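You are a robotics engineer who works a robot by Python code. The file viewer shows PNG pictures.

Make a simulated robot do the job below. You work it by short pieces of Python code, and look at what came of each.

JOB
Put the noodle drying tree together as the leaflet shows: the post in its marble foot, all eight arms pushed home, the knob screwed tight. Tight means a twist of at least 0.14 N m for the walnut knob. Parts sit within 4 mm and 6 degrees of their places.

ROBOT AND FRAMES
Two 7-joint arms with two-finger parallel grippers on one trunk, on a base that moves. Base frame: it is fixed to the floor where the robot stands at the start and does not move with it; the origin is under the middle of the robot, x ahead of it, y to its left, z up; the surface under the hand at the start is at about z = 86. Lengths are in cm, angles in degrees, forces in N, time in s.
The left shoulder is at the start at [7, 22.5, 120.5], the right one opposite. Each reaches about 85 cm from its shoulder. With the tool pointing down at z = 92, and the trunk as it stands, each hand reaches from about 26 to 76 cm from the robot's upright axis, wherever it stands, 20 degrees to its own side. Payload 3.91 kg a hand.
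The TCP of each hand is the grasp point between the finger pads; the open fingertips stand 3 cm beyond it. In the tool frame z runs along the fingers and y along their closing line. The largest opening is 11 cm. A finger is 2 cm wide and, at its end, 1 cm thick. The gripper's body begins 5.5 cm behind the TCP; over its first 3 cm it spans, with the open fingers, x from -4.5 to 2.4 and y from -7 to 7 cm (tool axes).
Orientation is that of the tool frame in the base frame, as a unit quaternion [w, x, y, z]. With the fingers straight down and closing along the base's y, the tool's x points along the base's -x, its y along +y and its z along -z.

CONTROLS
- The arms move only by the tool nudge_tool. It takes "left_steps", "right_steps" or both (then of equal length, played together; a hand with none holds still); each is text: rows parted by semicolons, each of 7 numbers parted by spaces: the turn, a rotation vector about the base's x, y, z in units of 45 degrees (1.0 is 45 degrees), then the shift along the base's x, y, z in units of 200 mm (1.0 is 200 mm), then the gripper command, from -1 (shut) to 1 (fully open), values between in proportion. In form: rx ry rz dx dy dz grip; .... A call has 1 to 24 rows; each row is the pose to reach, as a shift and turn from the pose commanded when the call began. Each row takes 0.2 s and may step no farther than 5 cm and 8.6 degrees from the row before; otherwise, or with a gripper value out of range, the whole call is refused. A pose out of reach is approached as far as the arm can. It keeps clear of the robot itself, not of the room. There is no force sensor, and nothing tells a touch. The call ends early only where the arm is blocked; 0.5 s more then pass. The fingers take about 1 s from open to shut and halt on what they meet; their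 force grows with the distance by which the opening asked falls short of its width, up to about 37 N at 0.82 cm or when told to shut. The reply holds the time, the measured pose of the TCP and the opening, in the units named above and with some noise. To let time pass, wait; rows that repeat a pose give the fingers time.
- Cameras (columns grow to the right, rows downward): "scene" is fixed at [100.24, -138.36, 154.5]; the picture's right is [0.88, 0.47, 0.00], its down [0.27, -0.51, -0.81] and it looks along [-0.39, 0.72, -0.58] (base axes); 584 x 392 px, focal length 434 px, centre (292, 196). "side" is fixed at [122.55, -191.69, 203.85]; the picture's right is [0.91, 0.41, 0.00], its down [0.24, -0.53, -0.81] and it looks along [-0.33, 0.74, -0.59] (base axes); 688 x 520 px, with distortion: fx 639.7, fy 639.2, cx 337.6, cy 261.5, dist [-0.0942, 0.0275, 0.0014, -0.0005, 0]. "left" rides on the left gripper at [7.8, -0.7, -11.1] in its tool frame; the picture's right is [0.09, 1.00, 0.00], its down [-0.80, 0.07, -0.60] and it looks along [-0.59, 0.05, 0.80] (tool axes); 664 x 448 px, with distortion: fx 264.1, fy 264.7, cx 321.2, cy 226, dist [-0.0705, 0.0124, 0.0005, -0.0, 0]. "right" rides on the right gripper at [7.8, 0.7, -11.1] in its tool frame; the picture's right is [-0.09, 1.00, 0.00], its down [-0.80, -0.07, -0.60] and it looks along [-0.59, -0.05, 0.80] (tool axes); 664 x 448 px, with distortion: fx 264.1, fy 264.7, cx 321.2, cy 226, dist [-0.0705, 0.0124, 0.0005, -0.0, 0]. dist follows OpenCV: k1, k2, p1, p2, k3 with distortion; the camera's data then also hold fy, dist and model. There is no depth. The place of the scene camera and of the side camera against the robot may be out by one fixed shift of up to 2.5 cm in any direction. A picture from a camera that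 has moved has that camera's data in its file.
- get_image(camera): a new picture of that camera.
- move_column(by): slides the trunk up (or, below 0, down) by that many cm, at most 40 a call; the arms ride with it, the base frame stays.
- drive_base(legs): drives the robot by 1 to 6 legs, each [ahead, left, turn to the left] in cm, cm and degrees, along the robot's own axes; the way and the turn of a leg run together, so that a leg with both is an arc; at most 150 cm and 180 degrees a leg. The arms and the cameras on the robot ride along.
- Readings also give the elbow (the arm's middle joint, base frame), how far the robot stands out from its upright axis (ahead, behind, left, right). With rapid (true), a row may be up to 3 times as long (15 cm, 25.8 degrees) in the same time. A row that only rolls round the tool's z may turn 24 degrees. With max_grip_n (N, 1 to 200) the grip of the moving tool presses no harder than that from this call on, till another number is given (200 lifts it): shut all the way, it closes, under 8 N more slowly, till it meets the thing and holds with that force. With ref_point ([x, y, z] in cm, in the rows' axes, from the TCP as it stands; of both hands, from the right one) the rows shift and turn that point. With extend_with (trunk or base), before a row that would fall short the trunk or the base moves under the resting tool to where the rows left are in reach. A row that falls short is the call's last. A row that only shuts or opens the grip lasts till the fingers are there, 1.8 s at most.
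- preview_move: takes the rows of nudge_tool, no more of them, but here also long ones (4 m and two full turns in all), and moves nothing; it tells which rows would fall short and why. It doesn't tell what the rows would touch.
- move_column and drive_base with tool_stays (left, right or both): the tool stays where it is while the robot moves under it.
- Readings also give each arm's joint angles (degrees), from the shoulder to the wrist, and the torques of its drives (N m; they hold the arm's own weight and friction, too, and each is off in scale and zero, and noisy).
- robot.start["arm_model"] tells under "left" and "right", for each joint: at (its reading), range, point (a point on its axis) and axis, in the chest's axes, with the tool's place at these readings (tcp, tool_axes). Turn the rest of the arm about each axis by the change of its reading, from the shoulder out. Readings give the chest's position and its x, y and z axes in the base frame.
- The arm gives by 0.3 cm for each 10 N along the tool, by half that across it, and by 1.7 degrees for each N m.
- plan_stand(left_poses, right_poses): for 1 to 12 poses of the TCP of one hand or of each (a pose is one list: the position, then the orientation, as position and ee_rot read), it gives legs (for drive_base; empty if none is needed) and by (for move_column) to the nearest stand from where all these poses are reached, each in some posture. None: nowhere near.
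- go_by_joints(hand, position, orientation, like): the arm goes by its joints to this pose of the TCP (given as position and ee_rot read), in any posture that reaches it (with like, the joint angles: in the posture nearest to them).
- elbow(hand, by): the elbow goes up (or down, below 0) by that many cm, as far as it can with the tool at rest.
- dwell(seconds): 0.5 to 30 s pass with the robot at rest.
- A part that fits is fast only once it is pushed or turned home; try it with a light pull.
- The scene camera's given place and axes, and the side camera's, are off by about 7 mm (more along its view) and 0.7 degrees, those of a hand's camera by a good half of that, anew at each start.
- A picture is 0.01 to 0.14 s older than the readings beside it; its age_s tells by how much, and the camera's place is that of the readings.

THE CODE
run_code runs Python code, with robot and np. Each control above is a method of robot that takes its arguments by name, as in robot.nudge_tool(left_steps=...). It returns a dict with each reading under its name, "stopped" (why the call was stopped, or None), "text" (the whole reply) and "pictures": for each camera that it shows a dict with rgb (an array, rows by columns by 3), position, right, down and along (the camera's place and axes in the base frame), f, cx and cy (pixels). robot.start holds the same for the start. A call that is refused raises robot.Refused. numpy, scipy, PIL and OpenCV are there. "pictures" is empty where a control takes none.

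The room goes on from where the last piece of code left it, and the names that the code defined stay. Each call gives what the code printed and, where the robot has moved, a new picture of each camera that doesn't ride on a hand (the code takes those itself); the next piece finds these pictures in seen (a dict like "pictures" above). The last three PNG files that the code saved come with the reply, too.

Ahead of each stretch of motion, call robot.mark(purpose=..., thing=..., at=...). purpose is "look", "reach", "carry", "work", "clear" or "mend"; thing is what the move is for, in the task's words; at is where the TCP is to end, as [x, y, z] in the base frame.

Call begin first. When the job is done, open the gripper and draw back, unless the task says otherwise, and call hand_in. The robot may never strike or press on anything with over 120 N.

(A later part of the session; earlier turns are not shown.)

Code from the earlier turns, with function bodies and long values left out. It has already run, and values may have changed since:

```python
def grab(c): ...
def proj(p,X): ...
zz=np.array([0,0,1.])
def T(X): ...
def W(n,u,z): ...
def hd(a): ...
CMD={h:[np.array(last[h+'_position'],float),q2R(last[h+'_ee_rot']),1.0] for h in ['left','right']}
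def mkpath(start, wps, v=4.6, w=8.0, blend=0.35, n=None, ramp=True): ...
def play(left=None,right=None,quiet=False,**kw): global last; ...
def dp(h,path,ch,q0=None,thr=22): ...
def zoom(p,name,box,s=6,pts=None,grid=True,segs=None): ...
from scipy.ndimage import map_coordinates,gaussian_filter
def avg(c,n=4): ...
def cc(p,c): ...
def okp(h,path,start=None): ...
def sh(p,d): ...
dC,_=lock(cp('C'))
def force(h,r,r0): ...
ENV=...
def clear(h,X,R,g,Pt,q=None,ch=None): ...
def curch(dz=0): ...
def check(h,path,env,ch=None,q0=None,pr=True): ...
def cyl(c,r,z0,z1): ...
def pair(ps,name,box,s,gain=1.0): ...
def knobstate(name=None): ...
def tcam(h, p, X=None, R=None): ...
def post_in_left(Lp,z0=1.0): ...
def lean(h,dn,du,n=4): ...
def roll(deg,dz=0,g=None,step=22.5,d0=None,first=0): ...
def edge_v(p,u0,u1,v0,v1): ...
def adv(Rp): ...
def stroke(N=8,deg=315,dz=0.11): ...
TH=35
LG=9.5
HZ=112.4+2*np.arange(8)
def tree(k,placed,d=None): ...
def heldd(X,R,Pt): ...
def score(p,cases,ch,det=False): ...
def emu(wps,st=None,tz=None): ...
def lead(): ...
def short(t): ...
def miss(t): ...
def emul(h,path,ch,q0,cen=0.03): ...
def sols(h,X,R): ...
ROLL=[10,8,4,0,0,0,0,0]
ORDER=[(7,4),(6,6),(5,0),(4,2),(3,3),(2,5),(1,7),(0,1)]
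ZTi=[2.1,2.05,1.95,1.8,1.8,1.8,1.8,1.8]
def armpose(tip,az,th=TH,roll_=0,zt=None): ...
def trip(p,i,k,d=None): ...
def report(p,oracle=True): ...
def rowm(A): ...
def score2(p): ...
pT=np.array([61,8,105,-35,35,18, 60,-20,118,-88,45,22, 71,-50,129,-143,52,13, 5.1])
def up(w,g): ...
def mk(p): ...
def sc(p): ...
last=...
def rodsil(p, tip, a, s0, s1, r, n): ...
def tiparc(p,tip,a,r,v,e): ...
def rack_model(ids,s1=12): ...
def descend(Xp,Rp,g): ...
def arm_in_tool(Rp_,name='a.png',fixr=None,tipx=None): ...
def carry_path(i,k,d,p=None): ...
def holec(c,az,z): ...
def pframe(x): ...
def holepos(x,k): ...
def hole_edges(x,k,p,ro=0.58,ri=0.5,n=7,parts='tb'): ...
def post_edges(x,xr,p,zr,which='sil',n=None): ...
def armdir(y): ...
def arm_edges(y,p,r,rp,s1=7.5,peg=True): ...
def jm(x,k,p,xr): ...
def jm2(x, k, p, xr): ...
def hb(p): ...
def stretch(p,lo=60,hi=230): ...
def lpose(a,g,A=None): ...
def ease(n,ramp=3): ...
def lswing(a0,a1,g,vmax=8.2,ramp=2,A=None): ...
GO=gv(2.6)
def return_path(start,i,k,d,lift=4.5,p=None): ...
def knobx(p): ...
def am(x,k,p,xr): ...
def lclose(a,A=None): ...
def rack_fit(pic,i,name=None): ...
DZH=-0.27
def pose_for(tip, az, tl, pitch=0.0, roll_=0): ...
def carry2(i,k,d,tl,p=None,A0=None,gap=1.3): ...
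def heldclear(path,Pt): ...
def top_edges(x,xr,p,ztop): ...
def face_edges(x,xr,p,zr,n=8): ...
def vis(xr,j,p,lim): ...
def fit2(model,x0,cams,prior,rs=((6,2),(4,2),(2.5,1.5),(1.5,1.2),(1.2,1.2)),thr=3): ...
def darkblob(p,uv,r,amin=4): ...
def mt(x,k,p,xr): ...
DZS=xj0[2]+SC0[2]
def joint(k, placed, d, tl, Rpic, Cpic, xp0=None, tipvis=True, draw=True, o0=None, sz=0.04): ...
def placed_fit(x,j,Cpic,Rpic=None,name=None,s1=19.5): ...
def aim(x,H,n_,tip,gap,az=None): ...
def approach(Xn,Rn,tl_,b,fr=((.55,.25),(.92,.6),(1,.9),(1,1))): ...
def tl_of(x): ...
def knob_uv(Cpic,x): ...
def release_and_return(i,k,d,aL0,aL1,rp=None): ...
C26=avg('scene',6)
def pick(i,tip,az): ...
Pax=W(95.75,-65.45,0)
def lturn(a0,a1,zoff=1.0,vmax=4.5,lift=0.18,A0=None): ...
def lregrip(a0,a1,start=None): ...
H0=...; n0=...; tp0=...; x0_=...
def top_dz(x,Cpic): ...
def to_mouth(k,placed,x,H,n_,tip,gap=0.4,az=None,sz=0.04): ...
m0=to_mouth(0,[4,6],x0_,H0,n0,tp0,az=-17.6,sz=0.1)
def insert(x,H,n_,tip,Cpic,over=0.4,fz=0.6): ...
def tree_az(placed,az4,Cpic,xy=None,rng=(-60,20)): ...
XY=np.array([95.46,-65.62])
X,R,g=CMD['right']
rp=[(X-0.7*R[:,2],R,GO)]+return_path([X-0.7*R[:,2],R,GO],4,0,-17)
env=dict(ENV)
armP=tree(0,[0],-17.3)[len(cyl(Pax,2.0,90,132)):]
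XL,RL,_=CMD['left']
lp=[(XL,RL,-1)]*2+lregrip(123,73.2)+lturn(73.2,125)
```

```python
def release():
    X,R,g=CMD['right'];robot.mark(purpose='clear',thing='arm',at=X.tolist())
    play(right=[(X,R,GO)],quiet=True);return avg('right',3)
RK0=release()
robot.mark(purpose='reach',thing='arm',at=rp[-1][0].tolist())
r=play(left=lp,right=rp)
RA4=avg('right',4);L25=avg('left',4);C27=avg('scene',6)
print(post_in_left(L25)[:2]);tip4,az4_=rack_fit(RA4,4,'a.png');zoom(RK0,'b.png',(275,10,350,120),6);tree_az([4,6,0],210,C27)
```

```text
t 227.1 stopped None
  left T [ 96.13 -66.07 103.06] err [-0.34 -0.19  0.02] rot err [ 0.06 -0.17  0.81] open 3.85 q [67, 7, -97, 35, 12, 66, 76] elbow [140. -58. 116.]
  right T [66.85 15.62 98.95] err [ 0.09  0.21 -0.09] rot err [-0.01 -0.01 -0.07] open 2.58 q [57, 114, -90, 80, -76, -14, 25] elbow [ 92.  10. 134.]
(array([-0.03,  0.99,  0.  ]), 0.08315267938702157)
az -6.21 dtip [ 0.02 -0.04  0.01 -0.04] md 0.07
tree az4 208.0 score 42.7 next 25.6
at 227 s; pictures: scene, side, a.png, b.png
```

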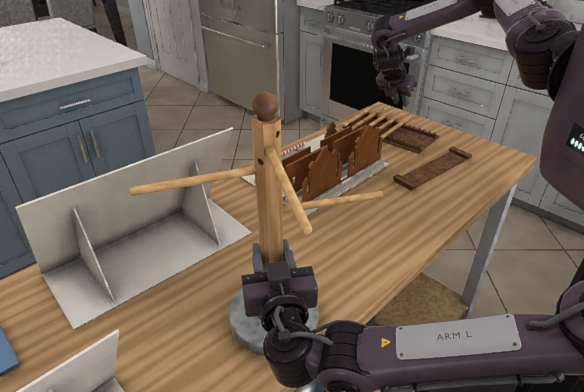

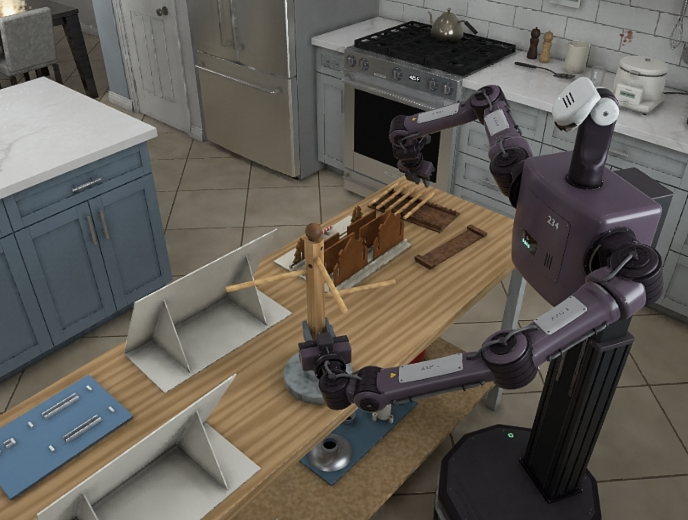

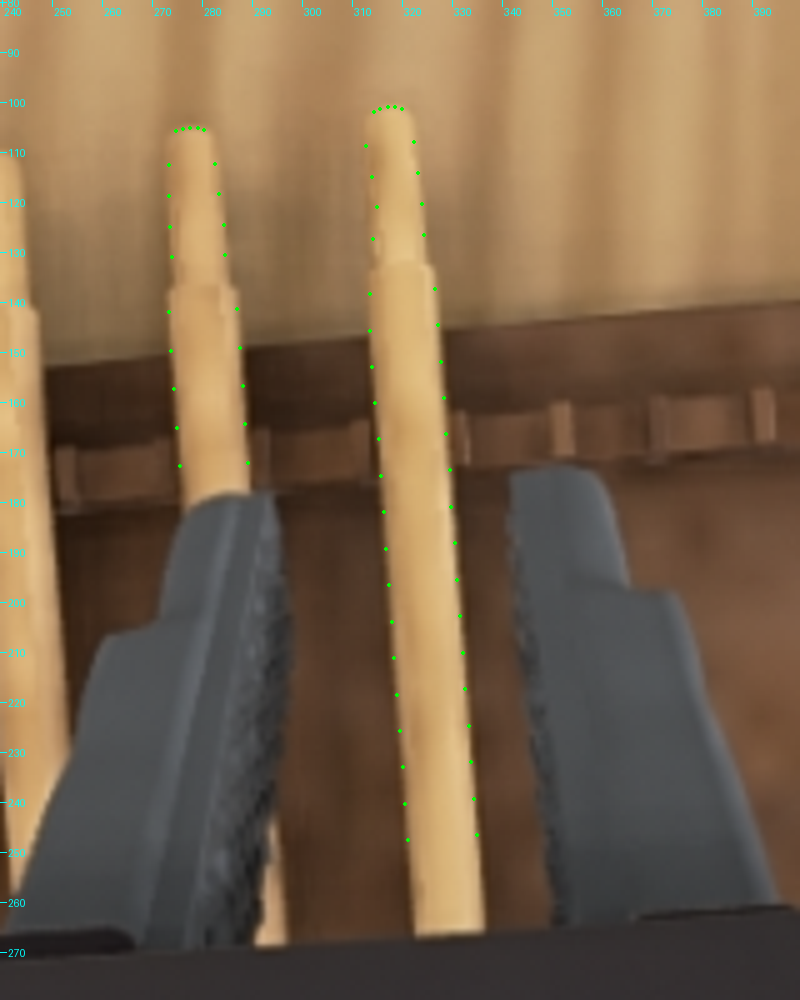

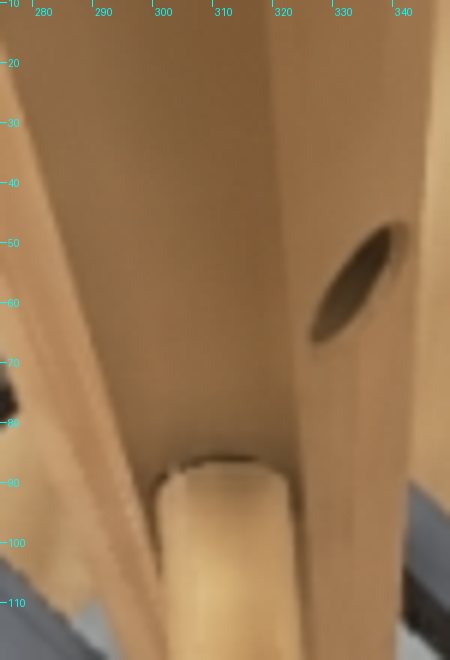

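```python
def pick(i,tip,az,lp=None):
    Xp,Rp=armpose(tip,az,TH,ROLL[i],ZTi[i]);rp=descend(Xp,Rp,GO);assert okp('right',rp)
    robot.mark(purpose='reach',thing='arm',at=Xp.tolist())
    if lp is None: play(right=rp,quiet=True);r=play(right=[(Xp,Rp,-1)])
    else:
        assert okp('left',lp);n=len(lp)-4
        rp=rp+[rp[-1]]*max(0,n-len(rp))+[(Xp,Rp,-1)]*4;r=play(left=lp,right=rp)
    Rb=avg('right',4);t=np.radians(TH);tx=[LG*np.cos(t),0,ZTi[i]+LG*np.sin(t)]
    return arm_in_tool(Rb,'a.png',fixr=np.array([1,1,.01,.3,2,.03,.03]),tipx=tx)
xa4=pick(4,tip4,az4_,lregrip(125,74))
L26=avg('left',3);print(post_in_left(L26)[:2]);C28=avg('scene',4);a4=tree_az([4,6,0],210,C28)
Pax=W(95.6,-65.45,0)
rp=carry2(4,2,-15,xa4,gap=1.5);lt=lturn(74,127);print(len(rp),len(lt))
env=dict(ENV);env['tree']=tree(2,[4,6,0],-14.5)
check('right',rp,env);print({k:heldclear(rp[3:-4],v) for k,v in env.items()})
print(okp('right',rp),okp('left',lt),T(rp[-1][0]))
print([round(float(heldd(X,R,env['tree'])),1) for X,R,g in rp[-12:]]);print([round(float(clear('right',X,R,g,env['tree'])[0]),1) for X,R,g in rp[-12:]])
```

```text
t 232.6 stopped None
  left T [ 96.45 -65.1  103.17] err [-0.16 -0.07  0.17] rot err [-0.23 -0.07  0.17] open 3.79 q [59, 23, -96, 82, 28, -9, 64] elbow [149. -59. 114.]
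  right T [66.79 15.44 90.06] err [0.01 0.06 0.03] rot err [ 0.08 -0.07 -0.1 ] open 1.1 q [51, 103, -102, 74, -62, -10, 32] elbow [ 89.   7. 132.]
arm in tool [7.794, 0.027, 7.249, 35.036, -0.03, 0.616, 0.483] 0.09
(array([0.  , 1.15, 0.  ]), 0.09915946388857122)
tree az4 207.5 score 38.5 next 26.4
29 14
right margin 12 {'leaf1': (10.1, 20, 0), 'leaf2': (39.7, 28, 0), 'ginger': (7.9, 0, 6), 'table': (1.8, 0, 1), 'tree': (8.7, 28, 5)} [[7, 104, -72, 77, -52, 0, 41], [129, 65, -116, 114, -57, 14, -79]]
{'leaf1': (11.2, 16), 'leaf2': (36.5, 21), 'ginger': (6.4, 1), 'table': (11.0, 0), 'tree': (6.7, 21)}
True True [ 92.02 -51.98 117.6 ]
[30.0, 24.9, 20.0, 15.8, 12.5, 10.4, 8.5, 6.7, 3.9, 2.1, 1.1, 1.0]
[28.5, 24.3, 20.2, 17.5, 16.4, 15.4, 14.0, 12.0, 11.0, 10.3, 8.9, 8.7]
at 233 s; pictures: scene, side, a.png
```

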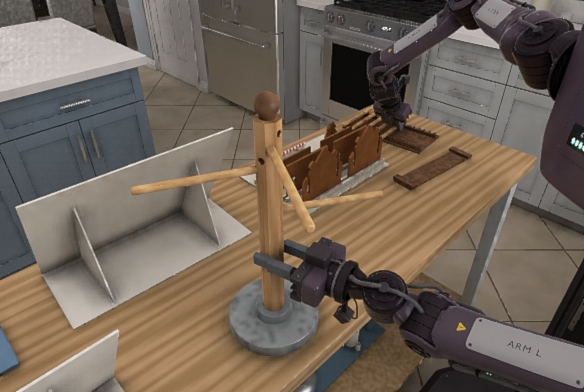

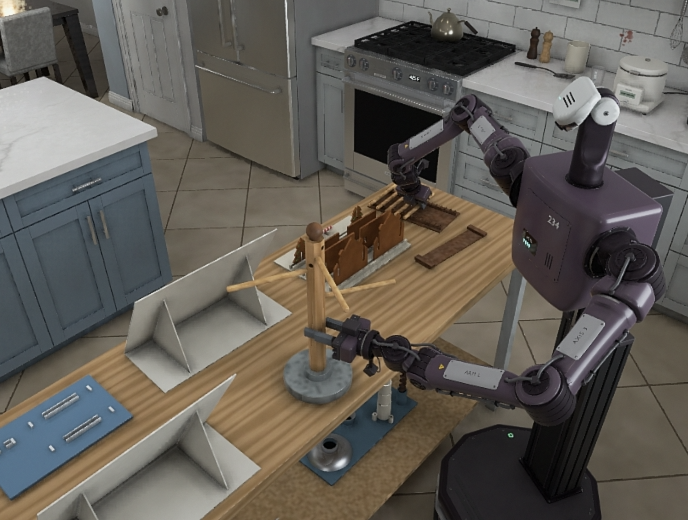

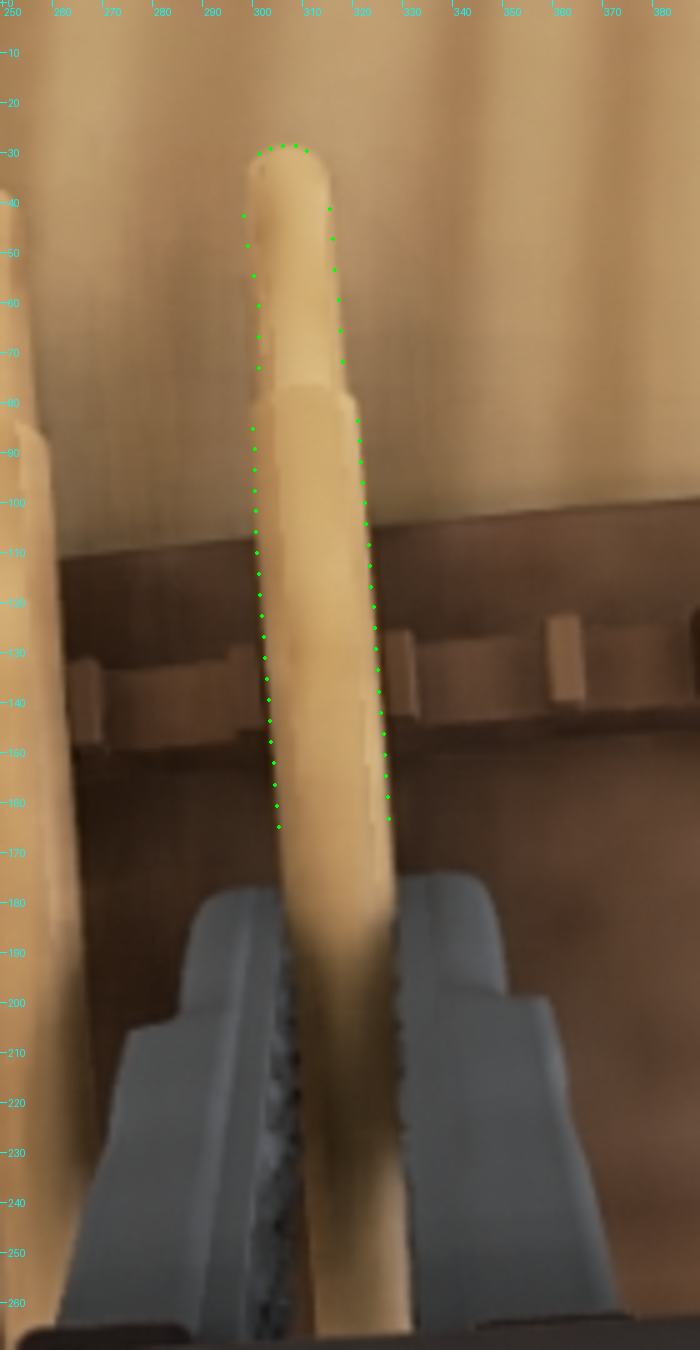

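```python
def carry_go(rp,lt,placed,az4,tol=6):
    robot.mark(purpose='carry',thing='arm',at=rp[-1][0].tolist());n=max(len(lt or []),15)
    r=play(left=lt,right=rp[:n],quiet=True)
    if r['stopped'] or 'short' in r['text']: return None
    a=tree_az(placed,az4,grab('scene'))
    if abs(a-az4)>tol: print('turn is off');return None
    r=play(right=rp[n:]);return a
a4=carry_go(rp,lt,[4,6,0],254.5)
if a4 is not None:
    RC2_=avg('right',6);CC2_=avg('scene',8);O_=np.array([-0.12,-0.18,0.1])
    j2=joint(2,[4,6,0],a4+.5-270,xa4,RC2_,CC2_,o0=O_,sz=0.1)
```

```text
tree az4 259.5 score 42.5 next 27.7
t 239.2 stopped None
  left T [ 96.16 -66.07 103.15] err [-0.28 -0.17  0.11] rot err [ 0.07 -0.09  0.82] open 3.79 q [67, 4, -97, 29, 13, 70, 78] elbow [139. -57. 117.]
  right T [ 92.13 -52.04 117.55] err [ 0.11 -0.07 -0.05] rot err [-0.01 -0.   -0.26] open 1.1 q [97, 66, -78, 112, -71, 7, -84] elbow [ 83. -10. 131.]
init [(0, 1), (0, 2), (1, 7)] [  95.13  -65.57   -0.14 -100.53   -0.19    0.55] 1.0
post [95.08, -65.45, -0.17, -99.62, -0.32, 0.31] hole az -9.6 pitch -0.36 | arm az,pitch [-14.96  -0.52] tip in tool [7.8  0.03 7.27] o [-0.12 -0.05  0.1 ] md 0.14
gap 1.37 side -0.056 up -0.009 sd z [0.06 0.06 0.07]
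at 239 s; pictures: scene, side, a.png, b.png
```

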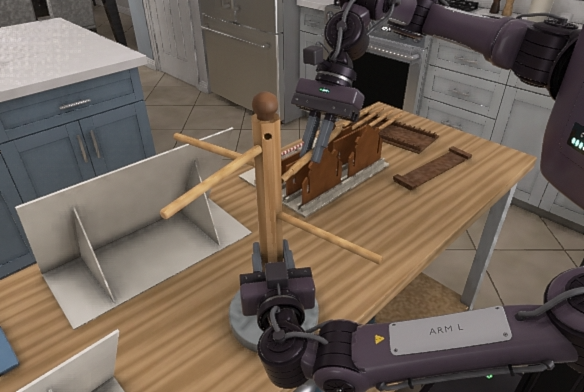

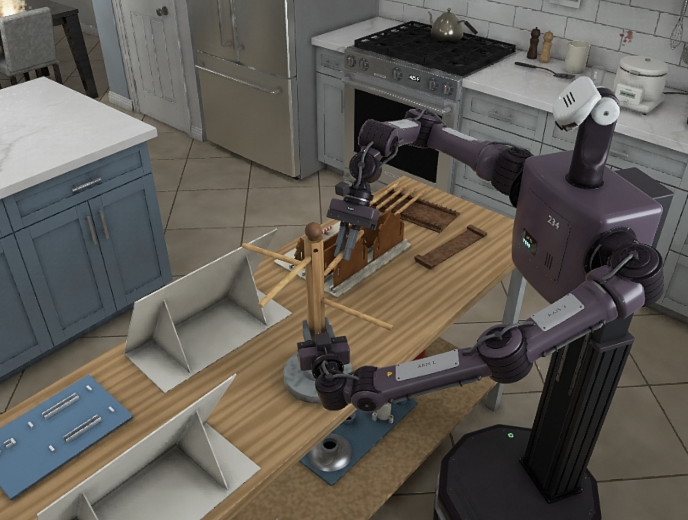

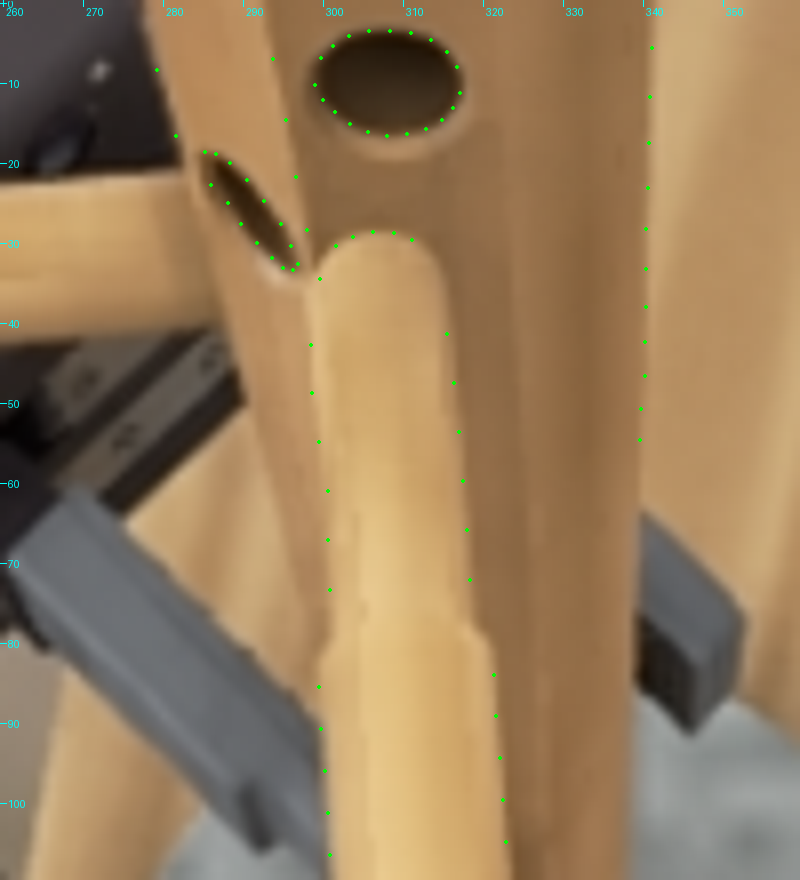

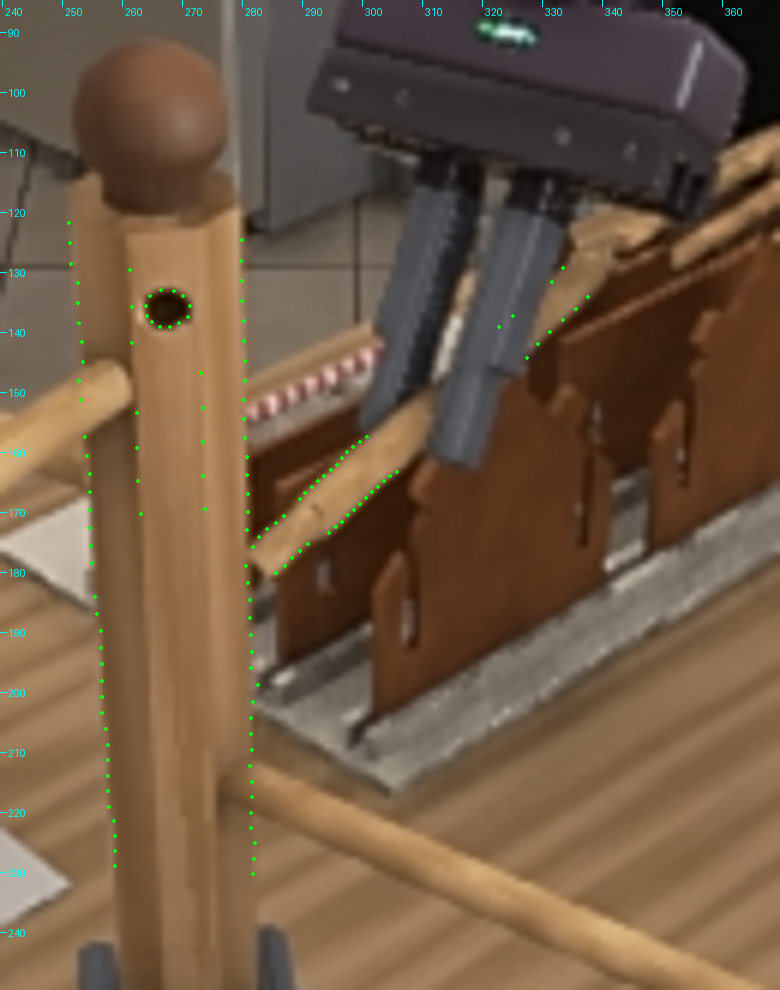

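```python
m2=to_mouth(2,[4,6,0],*j2,az=-10.0,sz=0.06)
```

```text
post [95.04, -65.42, -0.18, -99.42, -0.16, 0.2] hole az -9.4 pitch -0.22 | arm az,pitch [-9.98 -0.09] tip in tool [7.8  0.03 7.3 ] o [-0.07  0.09  0.13] md 0.14
gap 0.47 side -0.096 up 0.003 sd z [0.05 0.05 0.07]
at 240 s; pictures: scene, side, a.png, b.png
```

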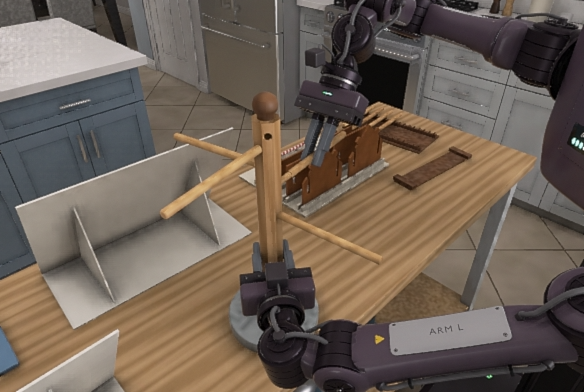

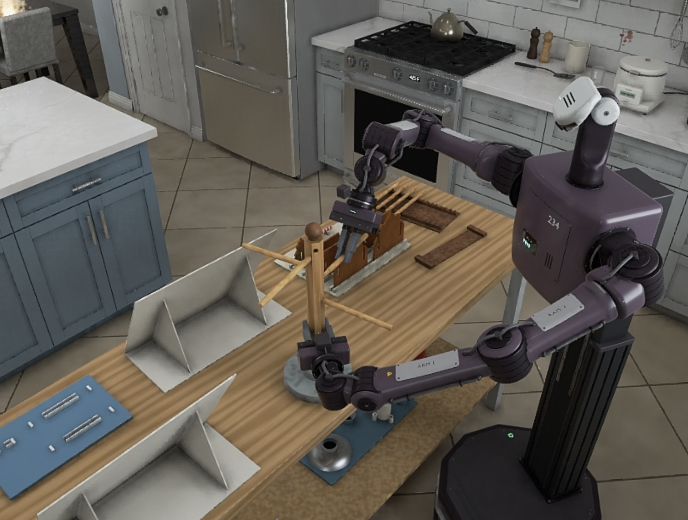

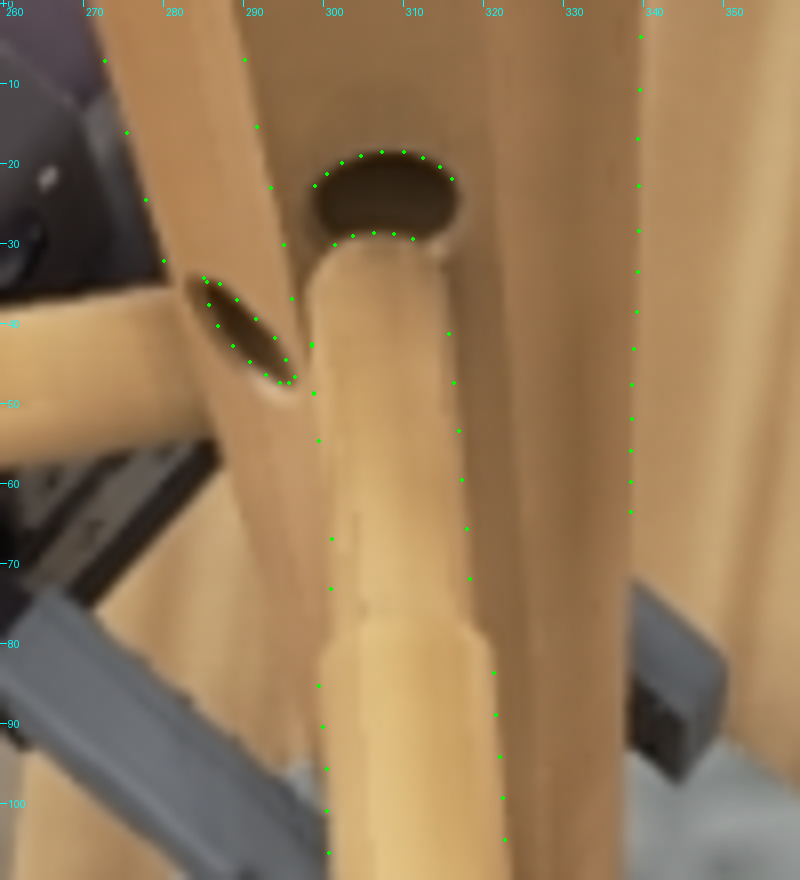

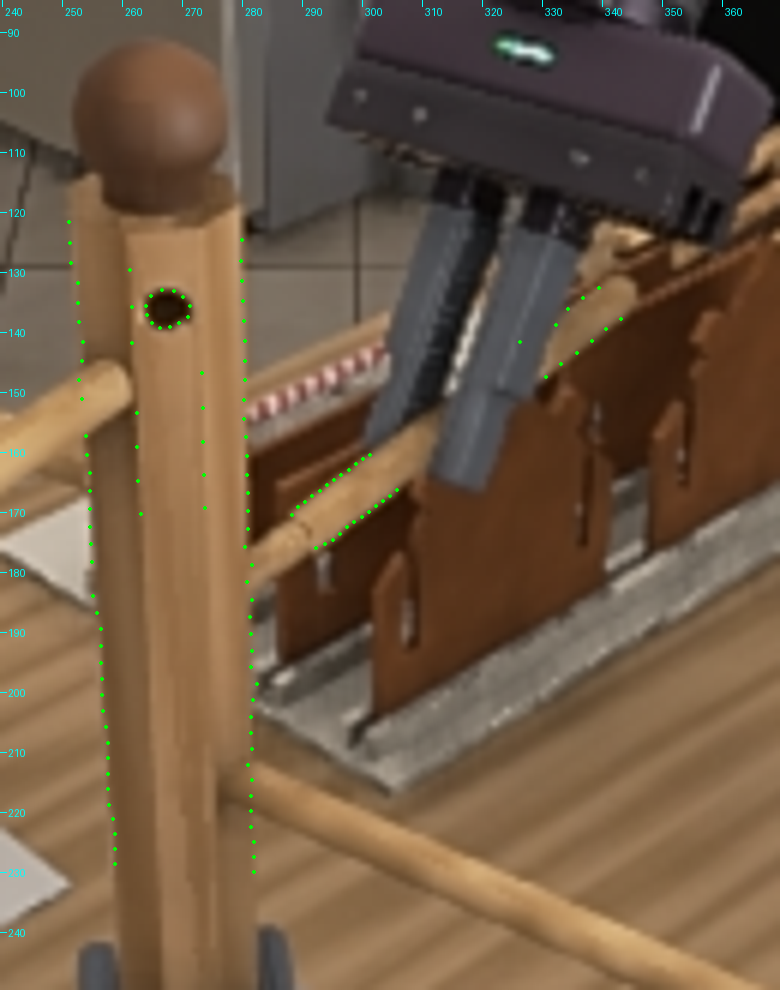

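```python
res=insert(*m2,over=0.35)
X,R,g=CMD['right']
rp=[(X-0.7*R[:,2],R,GO)]+return_path([X-0.7*R[:,2],R,GO],3,2,-10)
env=dict(ENV);env['tree']=tree(2,[4,6,0],-9.5);check('right',rp,env);print(okp('right',rp),len(rp))
armP=tree(2,[2],-9.5)[len(cyl(Pax,2.0,90,132)):];print([round(float(clear('right',a,b,g_,armP)[0]),1) for a,b,g_ in rp[:10]])
```

```text
entry: knob moved [-0.02  0.  ] force [ 0.5  5.  -0.9] dark 0
home: knob moved [-0.3  0.1] force [ 0.3 -5.5  0.9] None
right margin 2 {'leaf1': (9.8, 8, 0), 'leaf2': (35.7, 0, 1), 'ginger': (11.2, 20, 0), 'table': (10.0, 28, 1), 'tree': (4.4, 0, 5)} [[127, 56, -115, 110, -55, 11, -70], [-9, 116, -61, 77, -51, 13, 41]]
True 29
[0.7, 0.7, 1.2, 2.7, 5.4, 8.6, 11.1, 13.2, 15.4, 16.9]
at 243 s; pictures: scene, side, a.png
```

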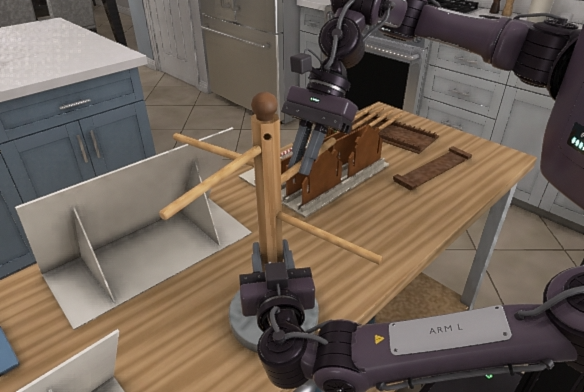

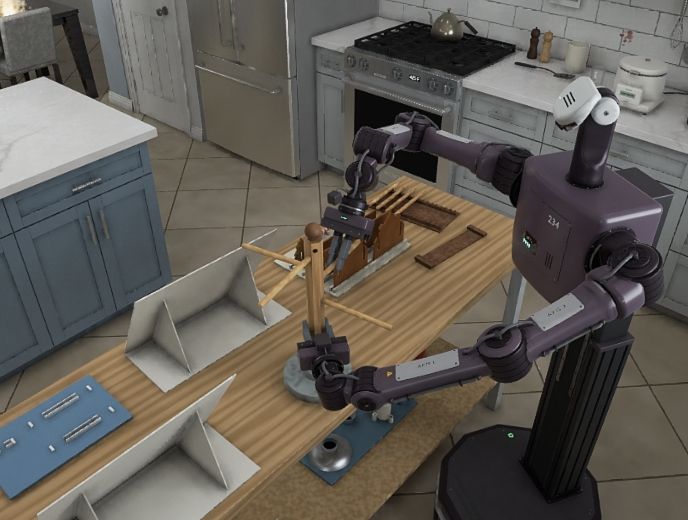

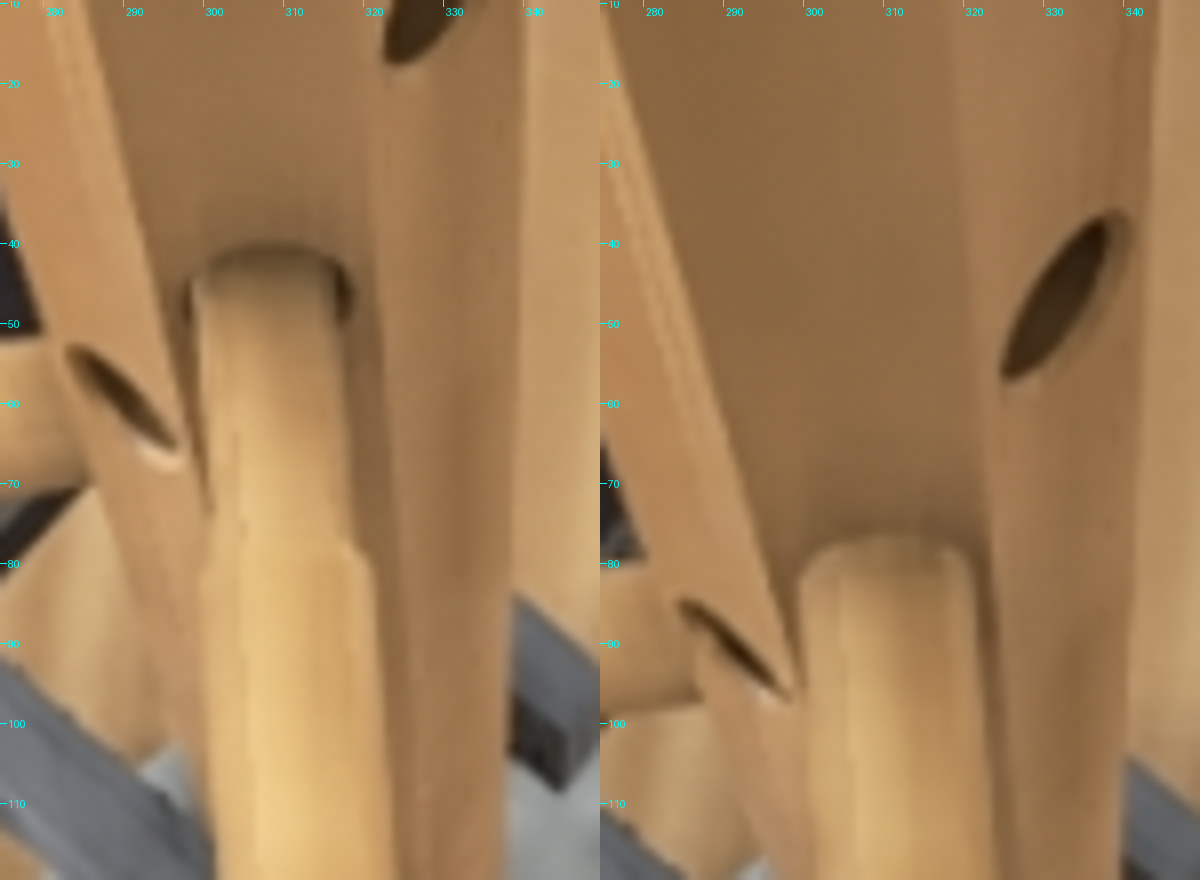

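```python
Pax=W(95.3,-65.45,0);XY=np.array([95.2,-65.5])
def carry3(i,k,d,tl,start=None,p=None,gap=1.5):
    A=trip(pT if p is None else p,i,k,d);X,R,g=start or A[0];A[1]=(X+5*zz,R,-1)
    A[-1]=(*pose_for(Pax+(1.9+gap)*hd(d)+(HZ[k]+DZH)*zz,d+180,tl),-1)
    return mkpath([X,R,-1],[(X+1.2*zz,R,-1)]+A[1:],v=4.6,w=8,blend=0.6),A[0]
placed=[4,6,0,2]
for i,k in ORDER[4:]:
  for d in (-10,-16):
    t=np.radians(TH);tl=np.r_[LG*np.cos(t),0,ZTi[i]+LG*np.sin(t),TH,0]
    rp_,st=carry3(i,k,d,tl);Pt=tree(k,placed,d);ar=Pt[len(cyl(Pax,2.0,90,132)):]
    v,Q=dp('right',rp_,curch(),thr=28)
    hc=[heldd(X,R,ar) for X,R,g in rp_];cc_=[clear('right',X,R,g,ar,Q[j] if v>=0 else None,curch()) for j,(X,R,g) in enumerate(rp_)]
    j=int(np.argmin([c[0] for c in cc_]))
    print(i,k,d,len(rp_),'margin',round(float(v)),'held',np.round(hc[-12:],1).tolist(),'hand',round(float(cc_[j][0]),1),j,cc_[j][1],{n_:(heldclear(rp_[4:],e_)[0],round(float(min(clear('right',X,R,g,e_)[0] for X,R,g in rp_[2:])),1)) for n_,e_ in ENV.items() if n_ in('leaf1','ginger')})
  placed=placed+[k]
print(ROLL,ZTi)
```

```text
3 3 -10 28 margin -1 held [19.9, 16.0, 12.4, 9.3, 6.8, 4.7, 4.1, 3.6, 2.9, 2.5, 2.2, 2.1] hand 3.8 21 1 {'leaf1': (12.7, 11.6), 'ginger': (7.2, 11.2)}
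3 3 -16 29 margin -1 held [17.9, 14.0, 10.6, 8.2, 5.9, 4.6, 4.2, 3.6, 3.1, 2.5, 2.2, 2.1] hand 4.8 21 1 {'leaf1': (12.6, 11.7), 'ginger': (7.2, 11.1)}
2 5 -10 28 margin 7 held [19.8, 15.9, 12.2, 9.1, 6.5, 4.2, 3.8, 3.4, 2.8, 2.6, 2.2, 2.2] hand 3.4 21 1 {'leaf1': (15.4, 14.5), 'ginger': (7.2, 11.1)}
2 5 -16 29 margin -1 held [17.7, 13.8, 10.4, 7.8, 5.5, 4.1, 3.9, 3.4, 3.0, 2.6, 2.2, 2.2] hand 4.4 21 1 {'leaf1': (15.5, 14.5), 'ginger': (7.2, 11.0)}
1 7 -10 29 margin -1 held [22.4, 20.8, 19.8, 19.4, 19.2, 19.0, 17.8, 13.1, 8.8, 5.3, 2.7, 2.3] hand 6.7 28 1 {'leaf1': (18.2, 17.1), 'ginger': (7.5, 10.8)}
1 7 -16 29 margin 7 held [22.7, 21.1, 20.2, 19.9, 19.6, 19.4, 17.2, 12.8, 8.9, 5.4, 2.7, 2.3] hand 6.7 28 1 {'leaf1': (18.1, 17.2), 'ginger': (7.5, 10.8)}
0 1 -10 28 margin -1 held [19.1, 15.5, 12.1, 9.3, 6.9, 5.0, 4.4, 3.8, 3.0, 2.5, 2.2, 2.3] hand 4.3 21 1 {'leaf1': (9.8, 8.5), 'ginger': (7.3, 10.7)}
0 1 -16 28 margin 9 held [18.7, 14.8, 11.3, 8.8, 6.6, 5.1, 4.6, 3.8, 3.2, 2.6, 2.2, 2.3] hand 5.3 20 1 {'leaf1': (9.7, 8.5), 'ginger': (7.5, 10.8)}
[10, 8, 4, 0, 0, 0, 0, 0] [2.1, 2.05, 1.95, 1.8, 1.8, 1.8, 1.8, 1.8]
at 243 s; pictures: none, as the robot has not moved
```

```python
XL,RL,_=CMD['left'];Ax=W(95.55,-65.3,103.0)
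lp=[(XL,RL,-1)]*2+lregrip(127,81)+lturn(81,126);print(len(lp),len(rp))
assert okp('left',lp)
RK2=release()
robot.mark(purpose='reach',thing='arm',at=rp[-1][0].tolist())
r=play(left=lp,right=rp)
RA3=avg('right',4);L27=avg('left',4);C29=avg('scene',6)
print(post_in_left(L27)[:2]);tip3,az3=rack_fit(RA3,3,'a.png');zoom(RK2,'b.png',(275,10,350,120),6);a4=tree_az([4,6,0,2],303,C29,rng=(-50,20))
```

```text
31 29
t 250.6 stopped None
  left T [ 96.12 -65.98 103.05] err [-0.23 -0.09  0.  ] rot err [-0.04 -0.24  0.83] open 3.78 q [67, 5, -98, 32, 14, 69, 78] elbow [139. -57. 117.]
  right T [63.24 15.11 98.97] err [ 0.07  0.09 -0.07] rot err [-0.2   0.03  0.21] open 2.58 q [75, 108, -98, 68, -81, -21, 17] elbow [ 91.   9. 130.]
(array([-0.01,  1.19,  0.  ]), 0.0825868660856898)
az -5.91 dtip [ 0.05  0.04 -0.08  0.05] md 0.09
tree az4 303.0 score 41.7 next 26.2
at 251 s; pictures: scene, side, a.png, b.png
```

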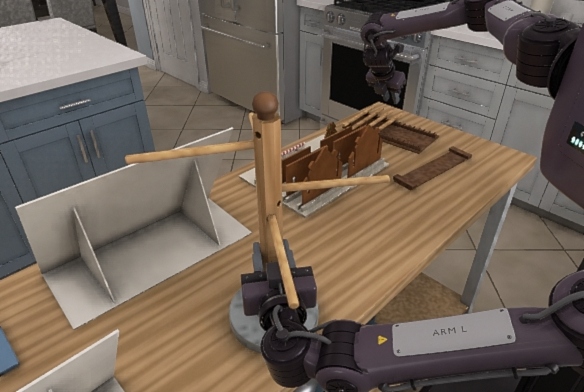

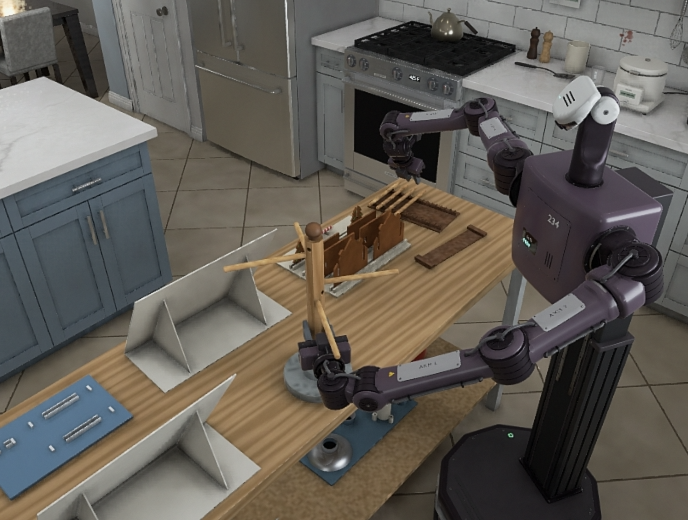

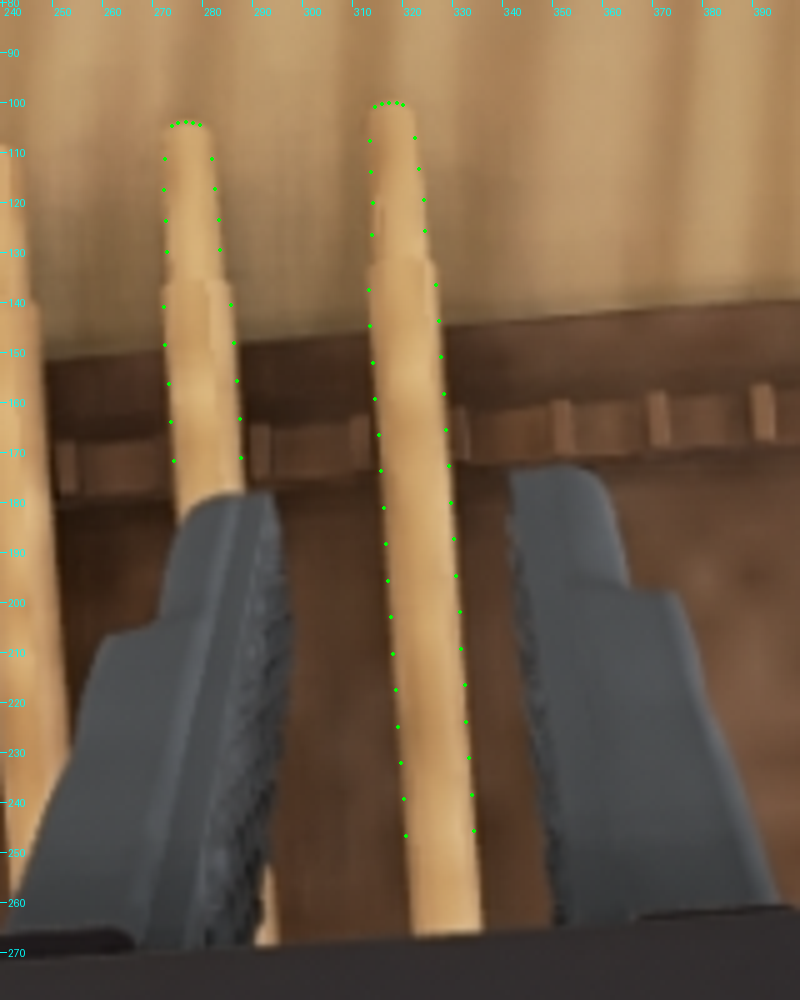

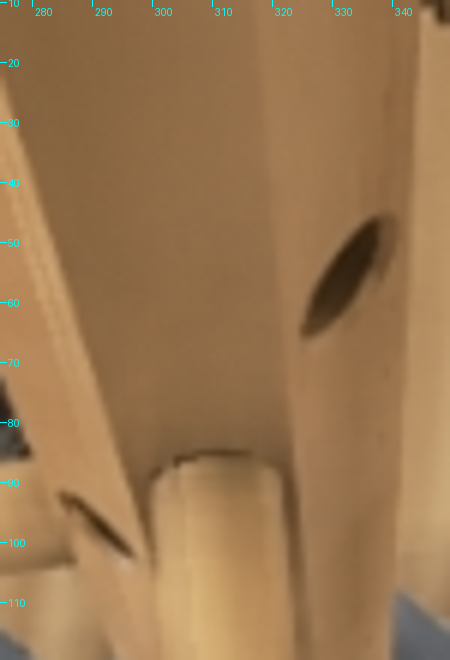

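```python
xa3=pick(3,tip3,az3)
d3=a4+0.7-315
def plan_carry(i,k,d,tl,placed,p=None):
    X,R,g=CMD['right'];rp,_=carry3(i,k,d,tl,start=[X,R,-1],p=p);Pt=tree(k,placed,d);ar=Pt[len(cyl(Pax,2.0,90,132)):]
    print(len(rp),'held',np.round([heldd(X,R,ar) for X,R,g in rp[-12:]],1).tolist(),'post',np.round([heldd(X,R,Pt[:-len(ar)]) for X,R,g in rp[-5:]],1).tolist(),'hand',np.round([clear('right',X,R,g,Pt)[0] for X,R,g in rp[-12:]],1).tolist())
    print({n_:(heldclear(rp[4:],e_)[0],round(float(min(clear('right',X,R,g,e_)[0] for X,R,g in rp[2:])),1)) for n_,e_ in ENV.items()},okp('right',rp));return rp
rp=plan_carry(3,3,d3,xa3,[4,6,0,2])
```

```text
t 253.4 stopped None
  left T [ 96.12 -65.98 103.05] err [-0.23 -0.09  0.  ] rot err [0.  0.  0.8] open 3.78 q [67, 5, -97, 31, 14, 69, 78] elbow [139. -57. 117.]
  right T [63.17 15.22 89.84] err [ 0.01  0.17 -0.19] rot err [-0.14 -0.15  0.01] open 1.11 q [66, 97, -112, 61, -64, -8, 25] elbow [ 87.   5. 129.]
arm in tool [7.785, -0.005, 7.249, 35.034, -0.228, 0.62, 0.454] 0.11
29 held [18.4, 14.6, 11.2, 8.5, 6.2, 4.4, 4.1, 3.6, 3.0, 2.5, 2.2, 2.1] post [8.2, 3.9, 2.0, 1.1, 0.9] hand [15.5, 13.1, 9.9, 7.2, 4.5, 4.2, 4.8, 6.1, 7.8, 7.9, 6.7, 6.6]
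{'leaf1': (12.6, 11.7), 'leaf2': (31.6, 40.1), 'ginger': (7.3, 11.1), 'table': (13.2, 7.7)} True
at 253 s; pictures: scene, side, a.png
```

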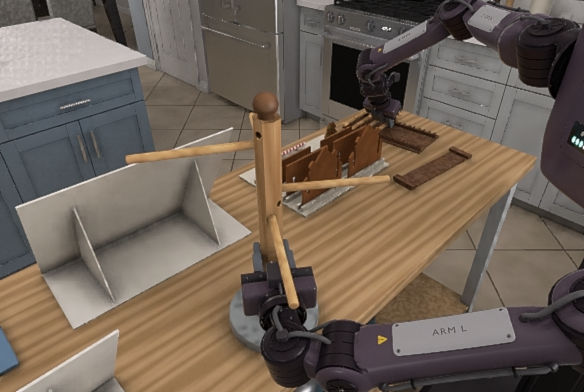

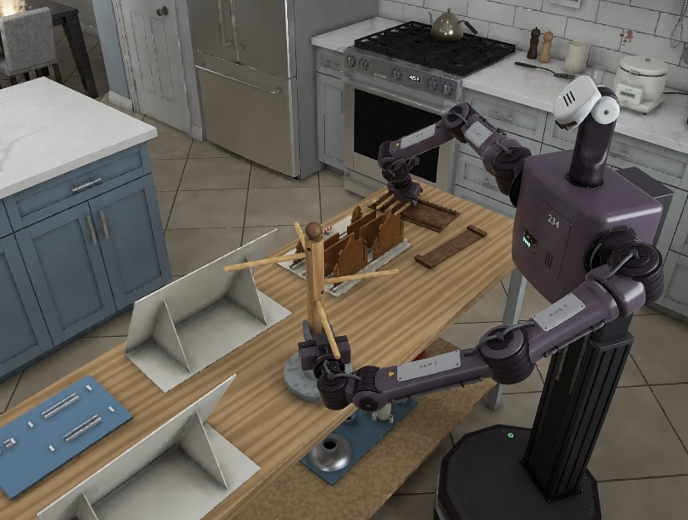

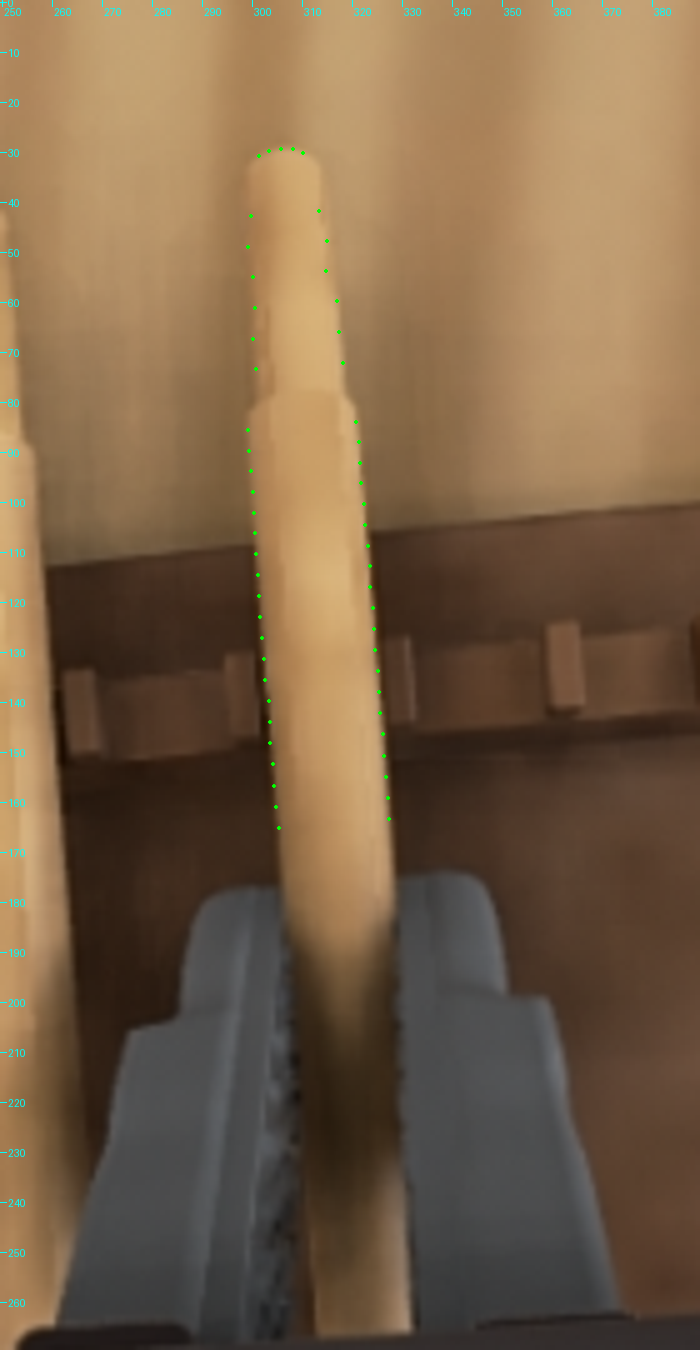

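```python
def carry_go(rp,lt=None,placed=None,az4=None,replan=None,tol=8):
    robot.mark(purpose='carry',thing='arm',at=rp[-1][0].tolist());n=max(len(lt or []),14)
    r=play(left=lt,right=rp[:n],quiet=True)
    if r['stopped'] or 'short' in r['text']: return None
    a=az4;rest=rp[n:]
    if lt:
        a=tree_az(placed,az4,grab('scene'),rng=(-50,20))
        if abs(a-az4)>tol: print('turn is off');return None
        if replan: rest=replan(a,n)
    if not okp('right',rest): return None
    r=play(right=rest);return a if not r['stopped'] else None
ok=carry_go(rp,az4=a4)
if ok is not None:
    RC3=avg('right',6);CC3=avg('scene',8);O_=np.array([-0.1,-0.05,0.11])
    j3=joint(3,[4,6,0,2],d3,xa3,RC3,CC3,o0=O_,sz=0.1)
```

```text
t 260.3 stopped None
  left T [ 96.12 -65.97 103.04] err [-0.24 -0.08 -0.  ] rot err [0.09 0.07 0.54] open 3.78 q [67, 5, -98, 32, 16, 68, 80] elbow [139. -58. 117.]
  right T [ 92.78 -51.48 119.54] err [ 0.21  0.31 -0.07] rot err [ 0.38 -0.06 -0.  ] open 1.11 q [109, 66, -87, 114, -70, 9, -77] elbow [ 83. -10. 133.]
init [(1, 1), (0, 3), (1, 7)] [ 95.09 -65.49  -0.13 -57.05  -0.11   0.46] 1.3
post [94.98, -65.24, -0.23, -53.57, -0.53, 0.65] hole az -8.6 pitch -0.72 | arm az,pitch [-11.31  -0.57] tip in tool [7.77 0.02 7.21] o [-0.06  0.37  0.1 ] md 0.15
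gap 1.67 side -0.087 up -0.133 sd z [0.08 0.06 0.08]
at 260 s; pictures: scene, side, a.png, b.png
```

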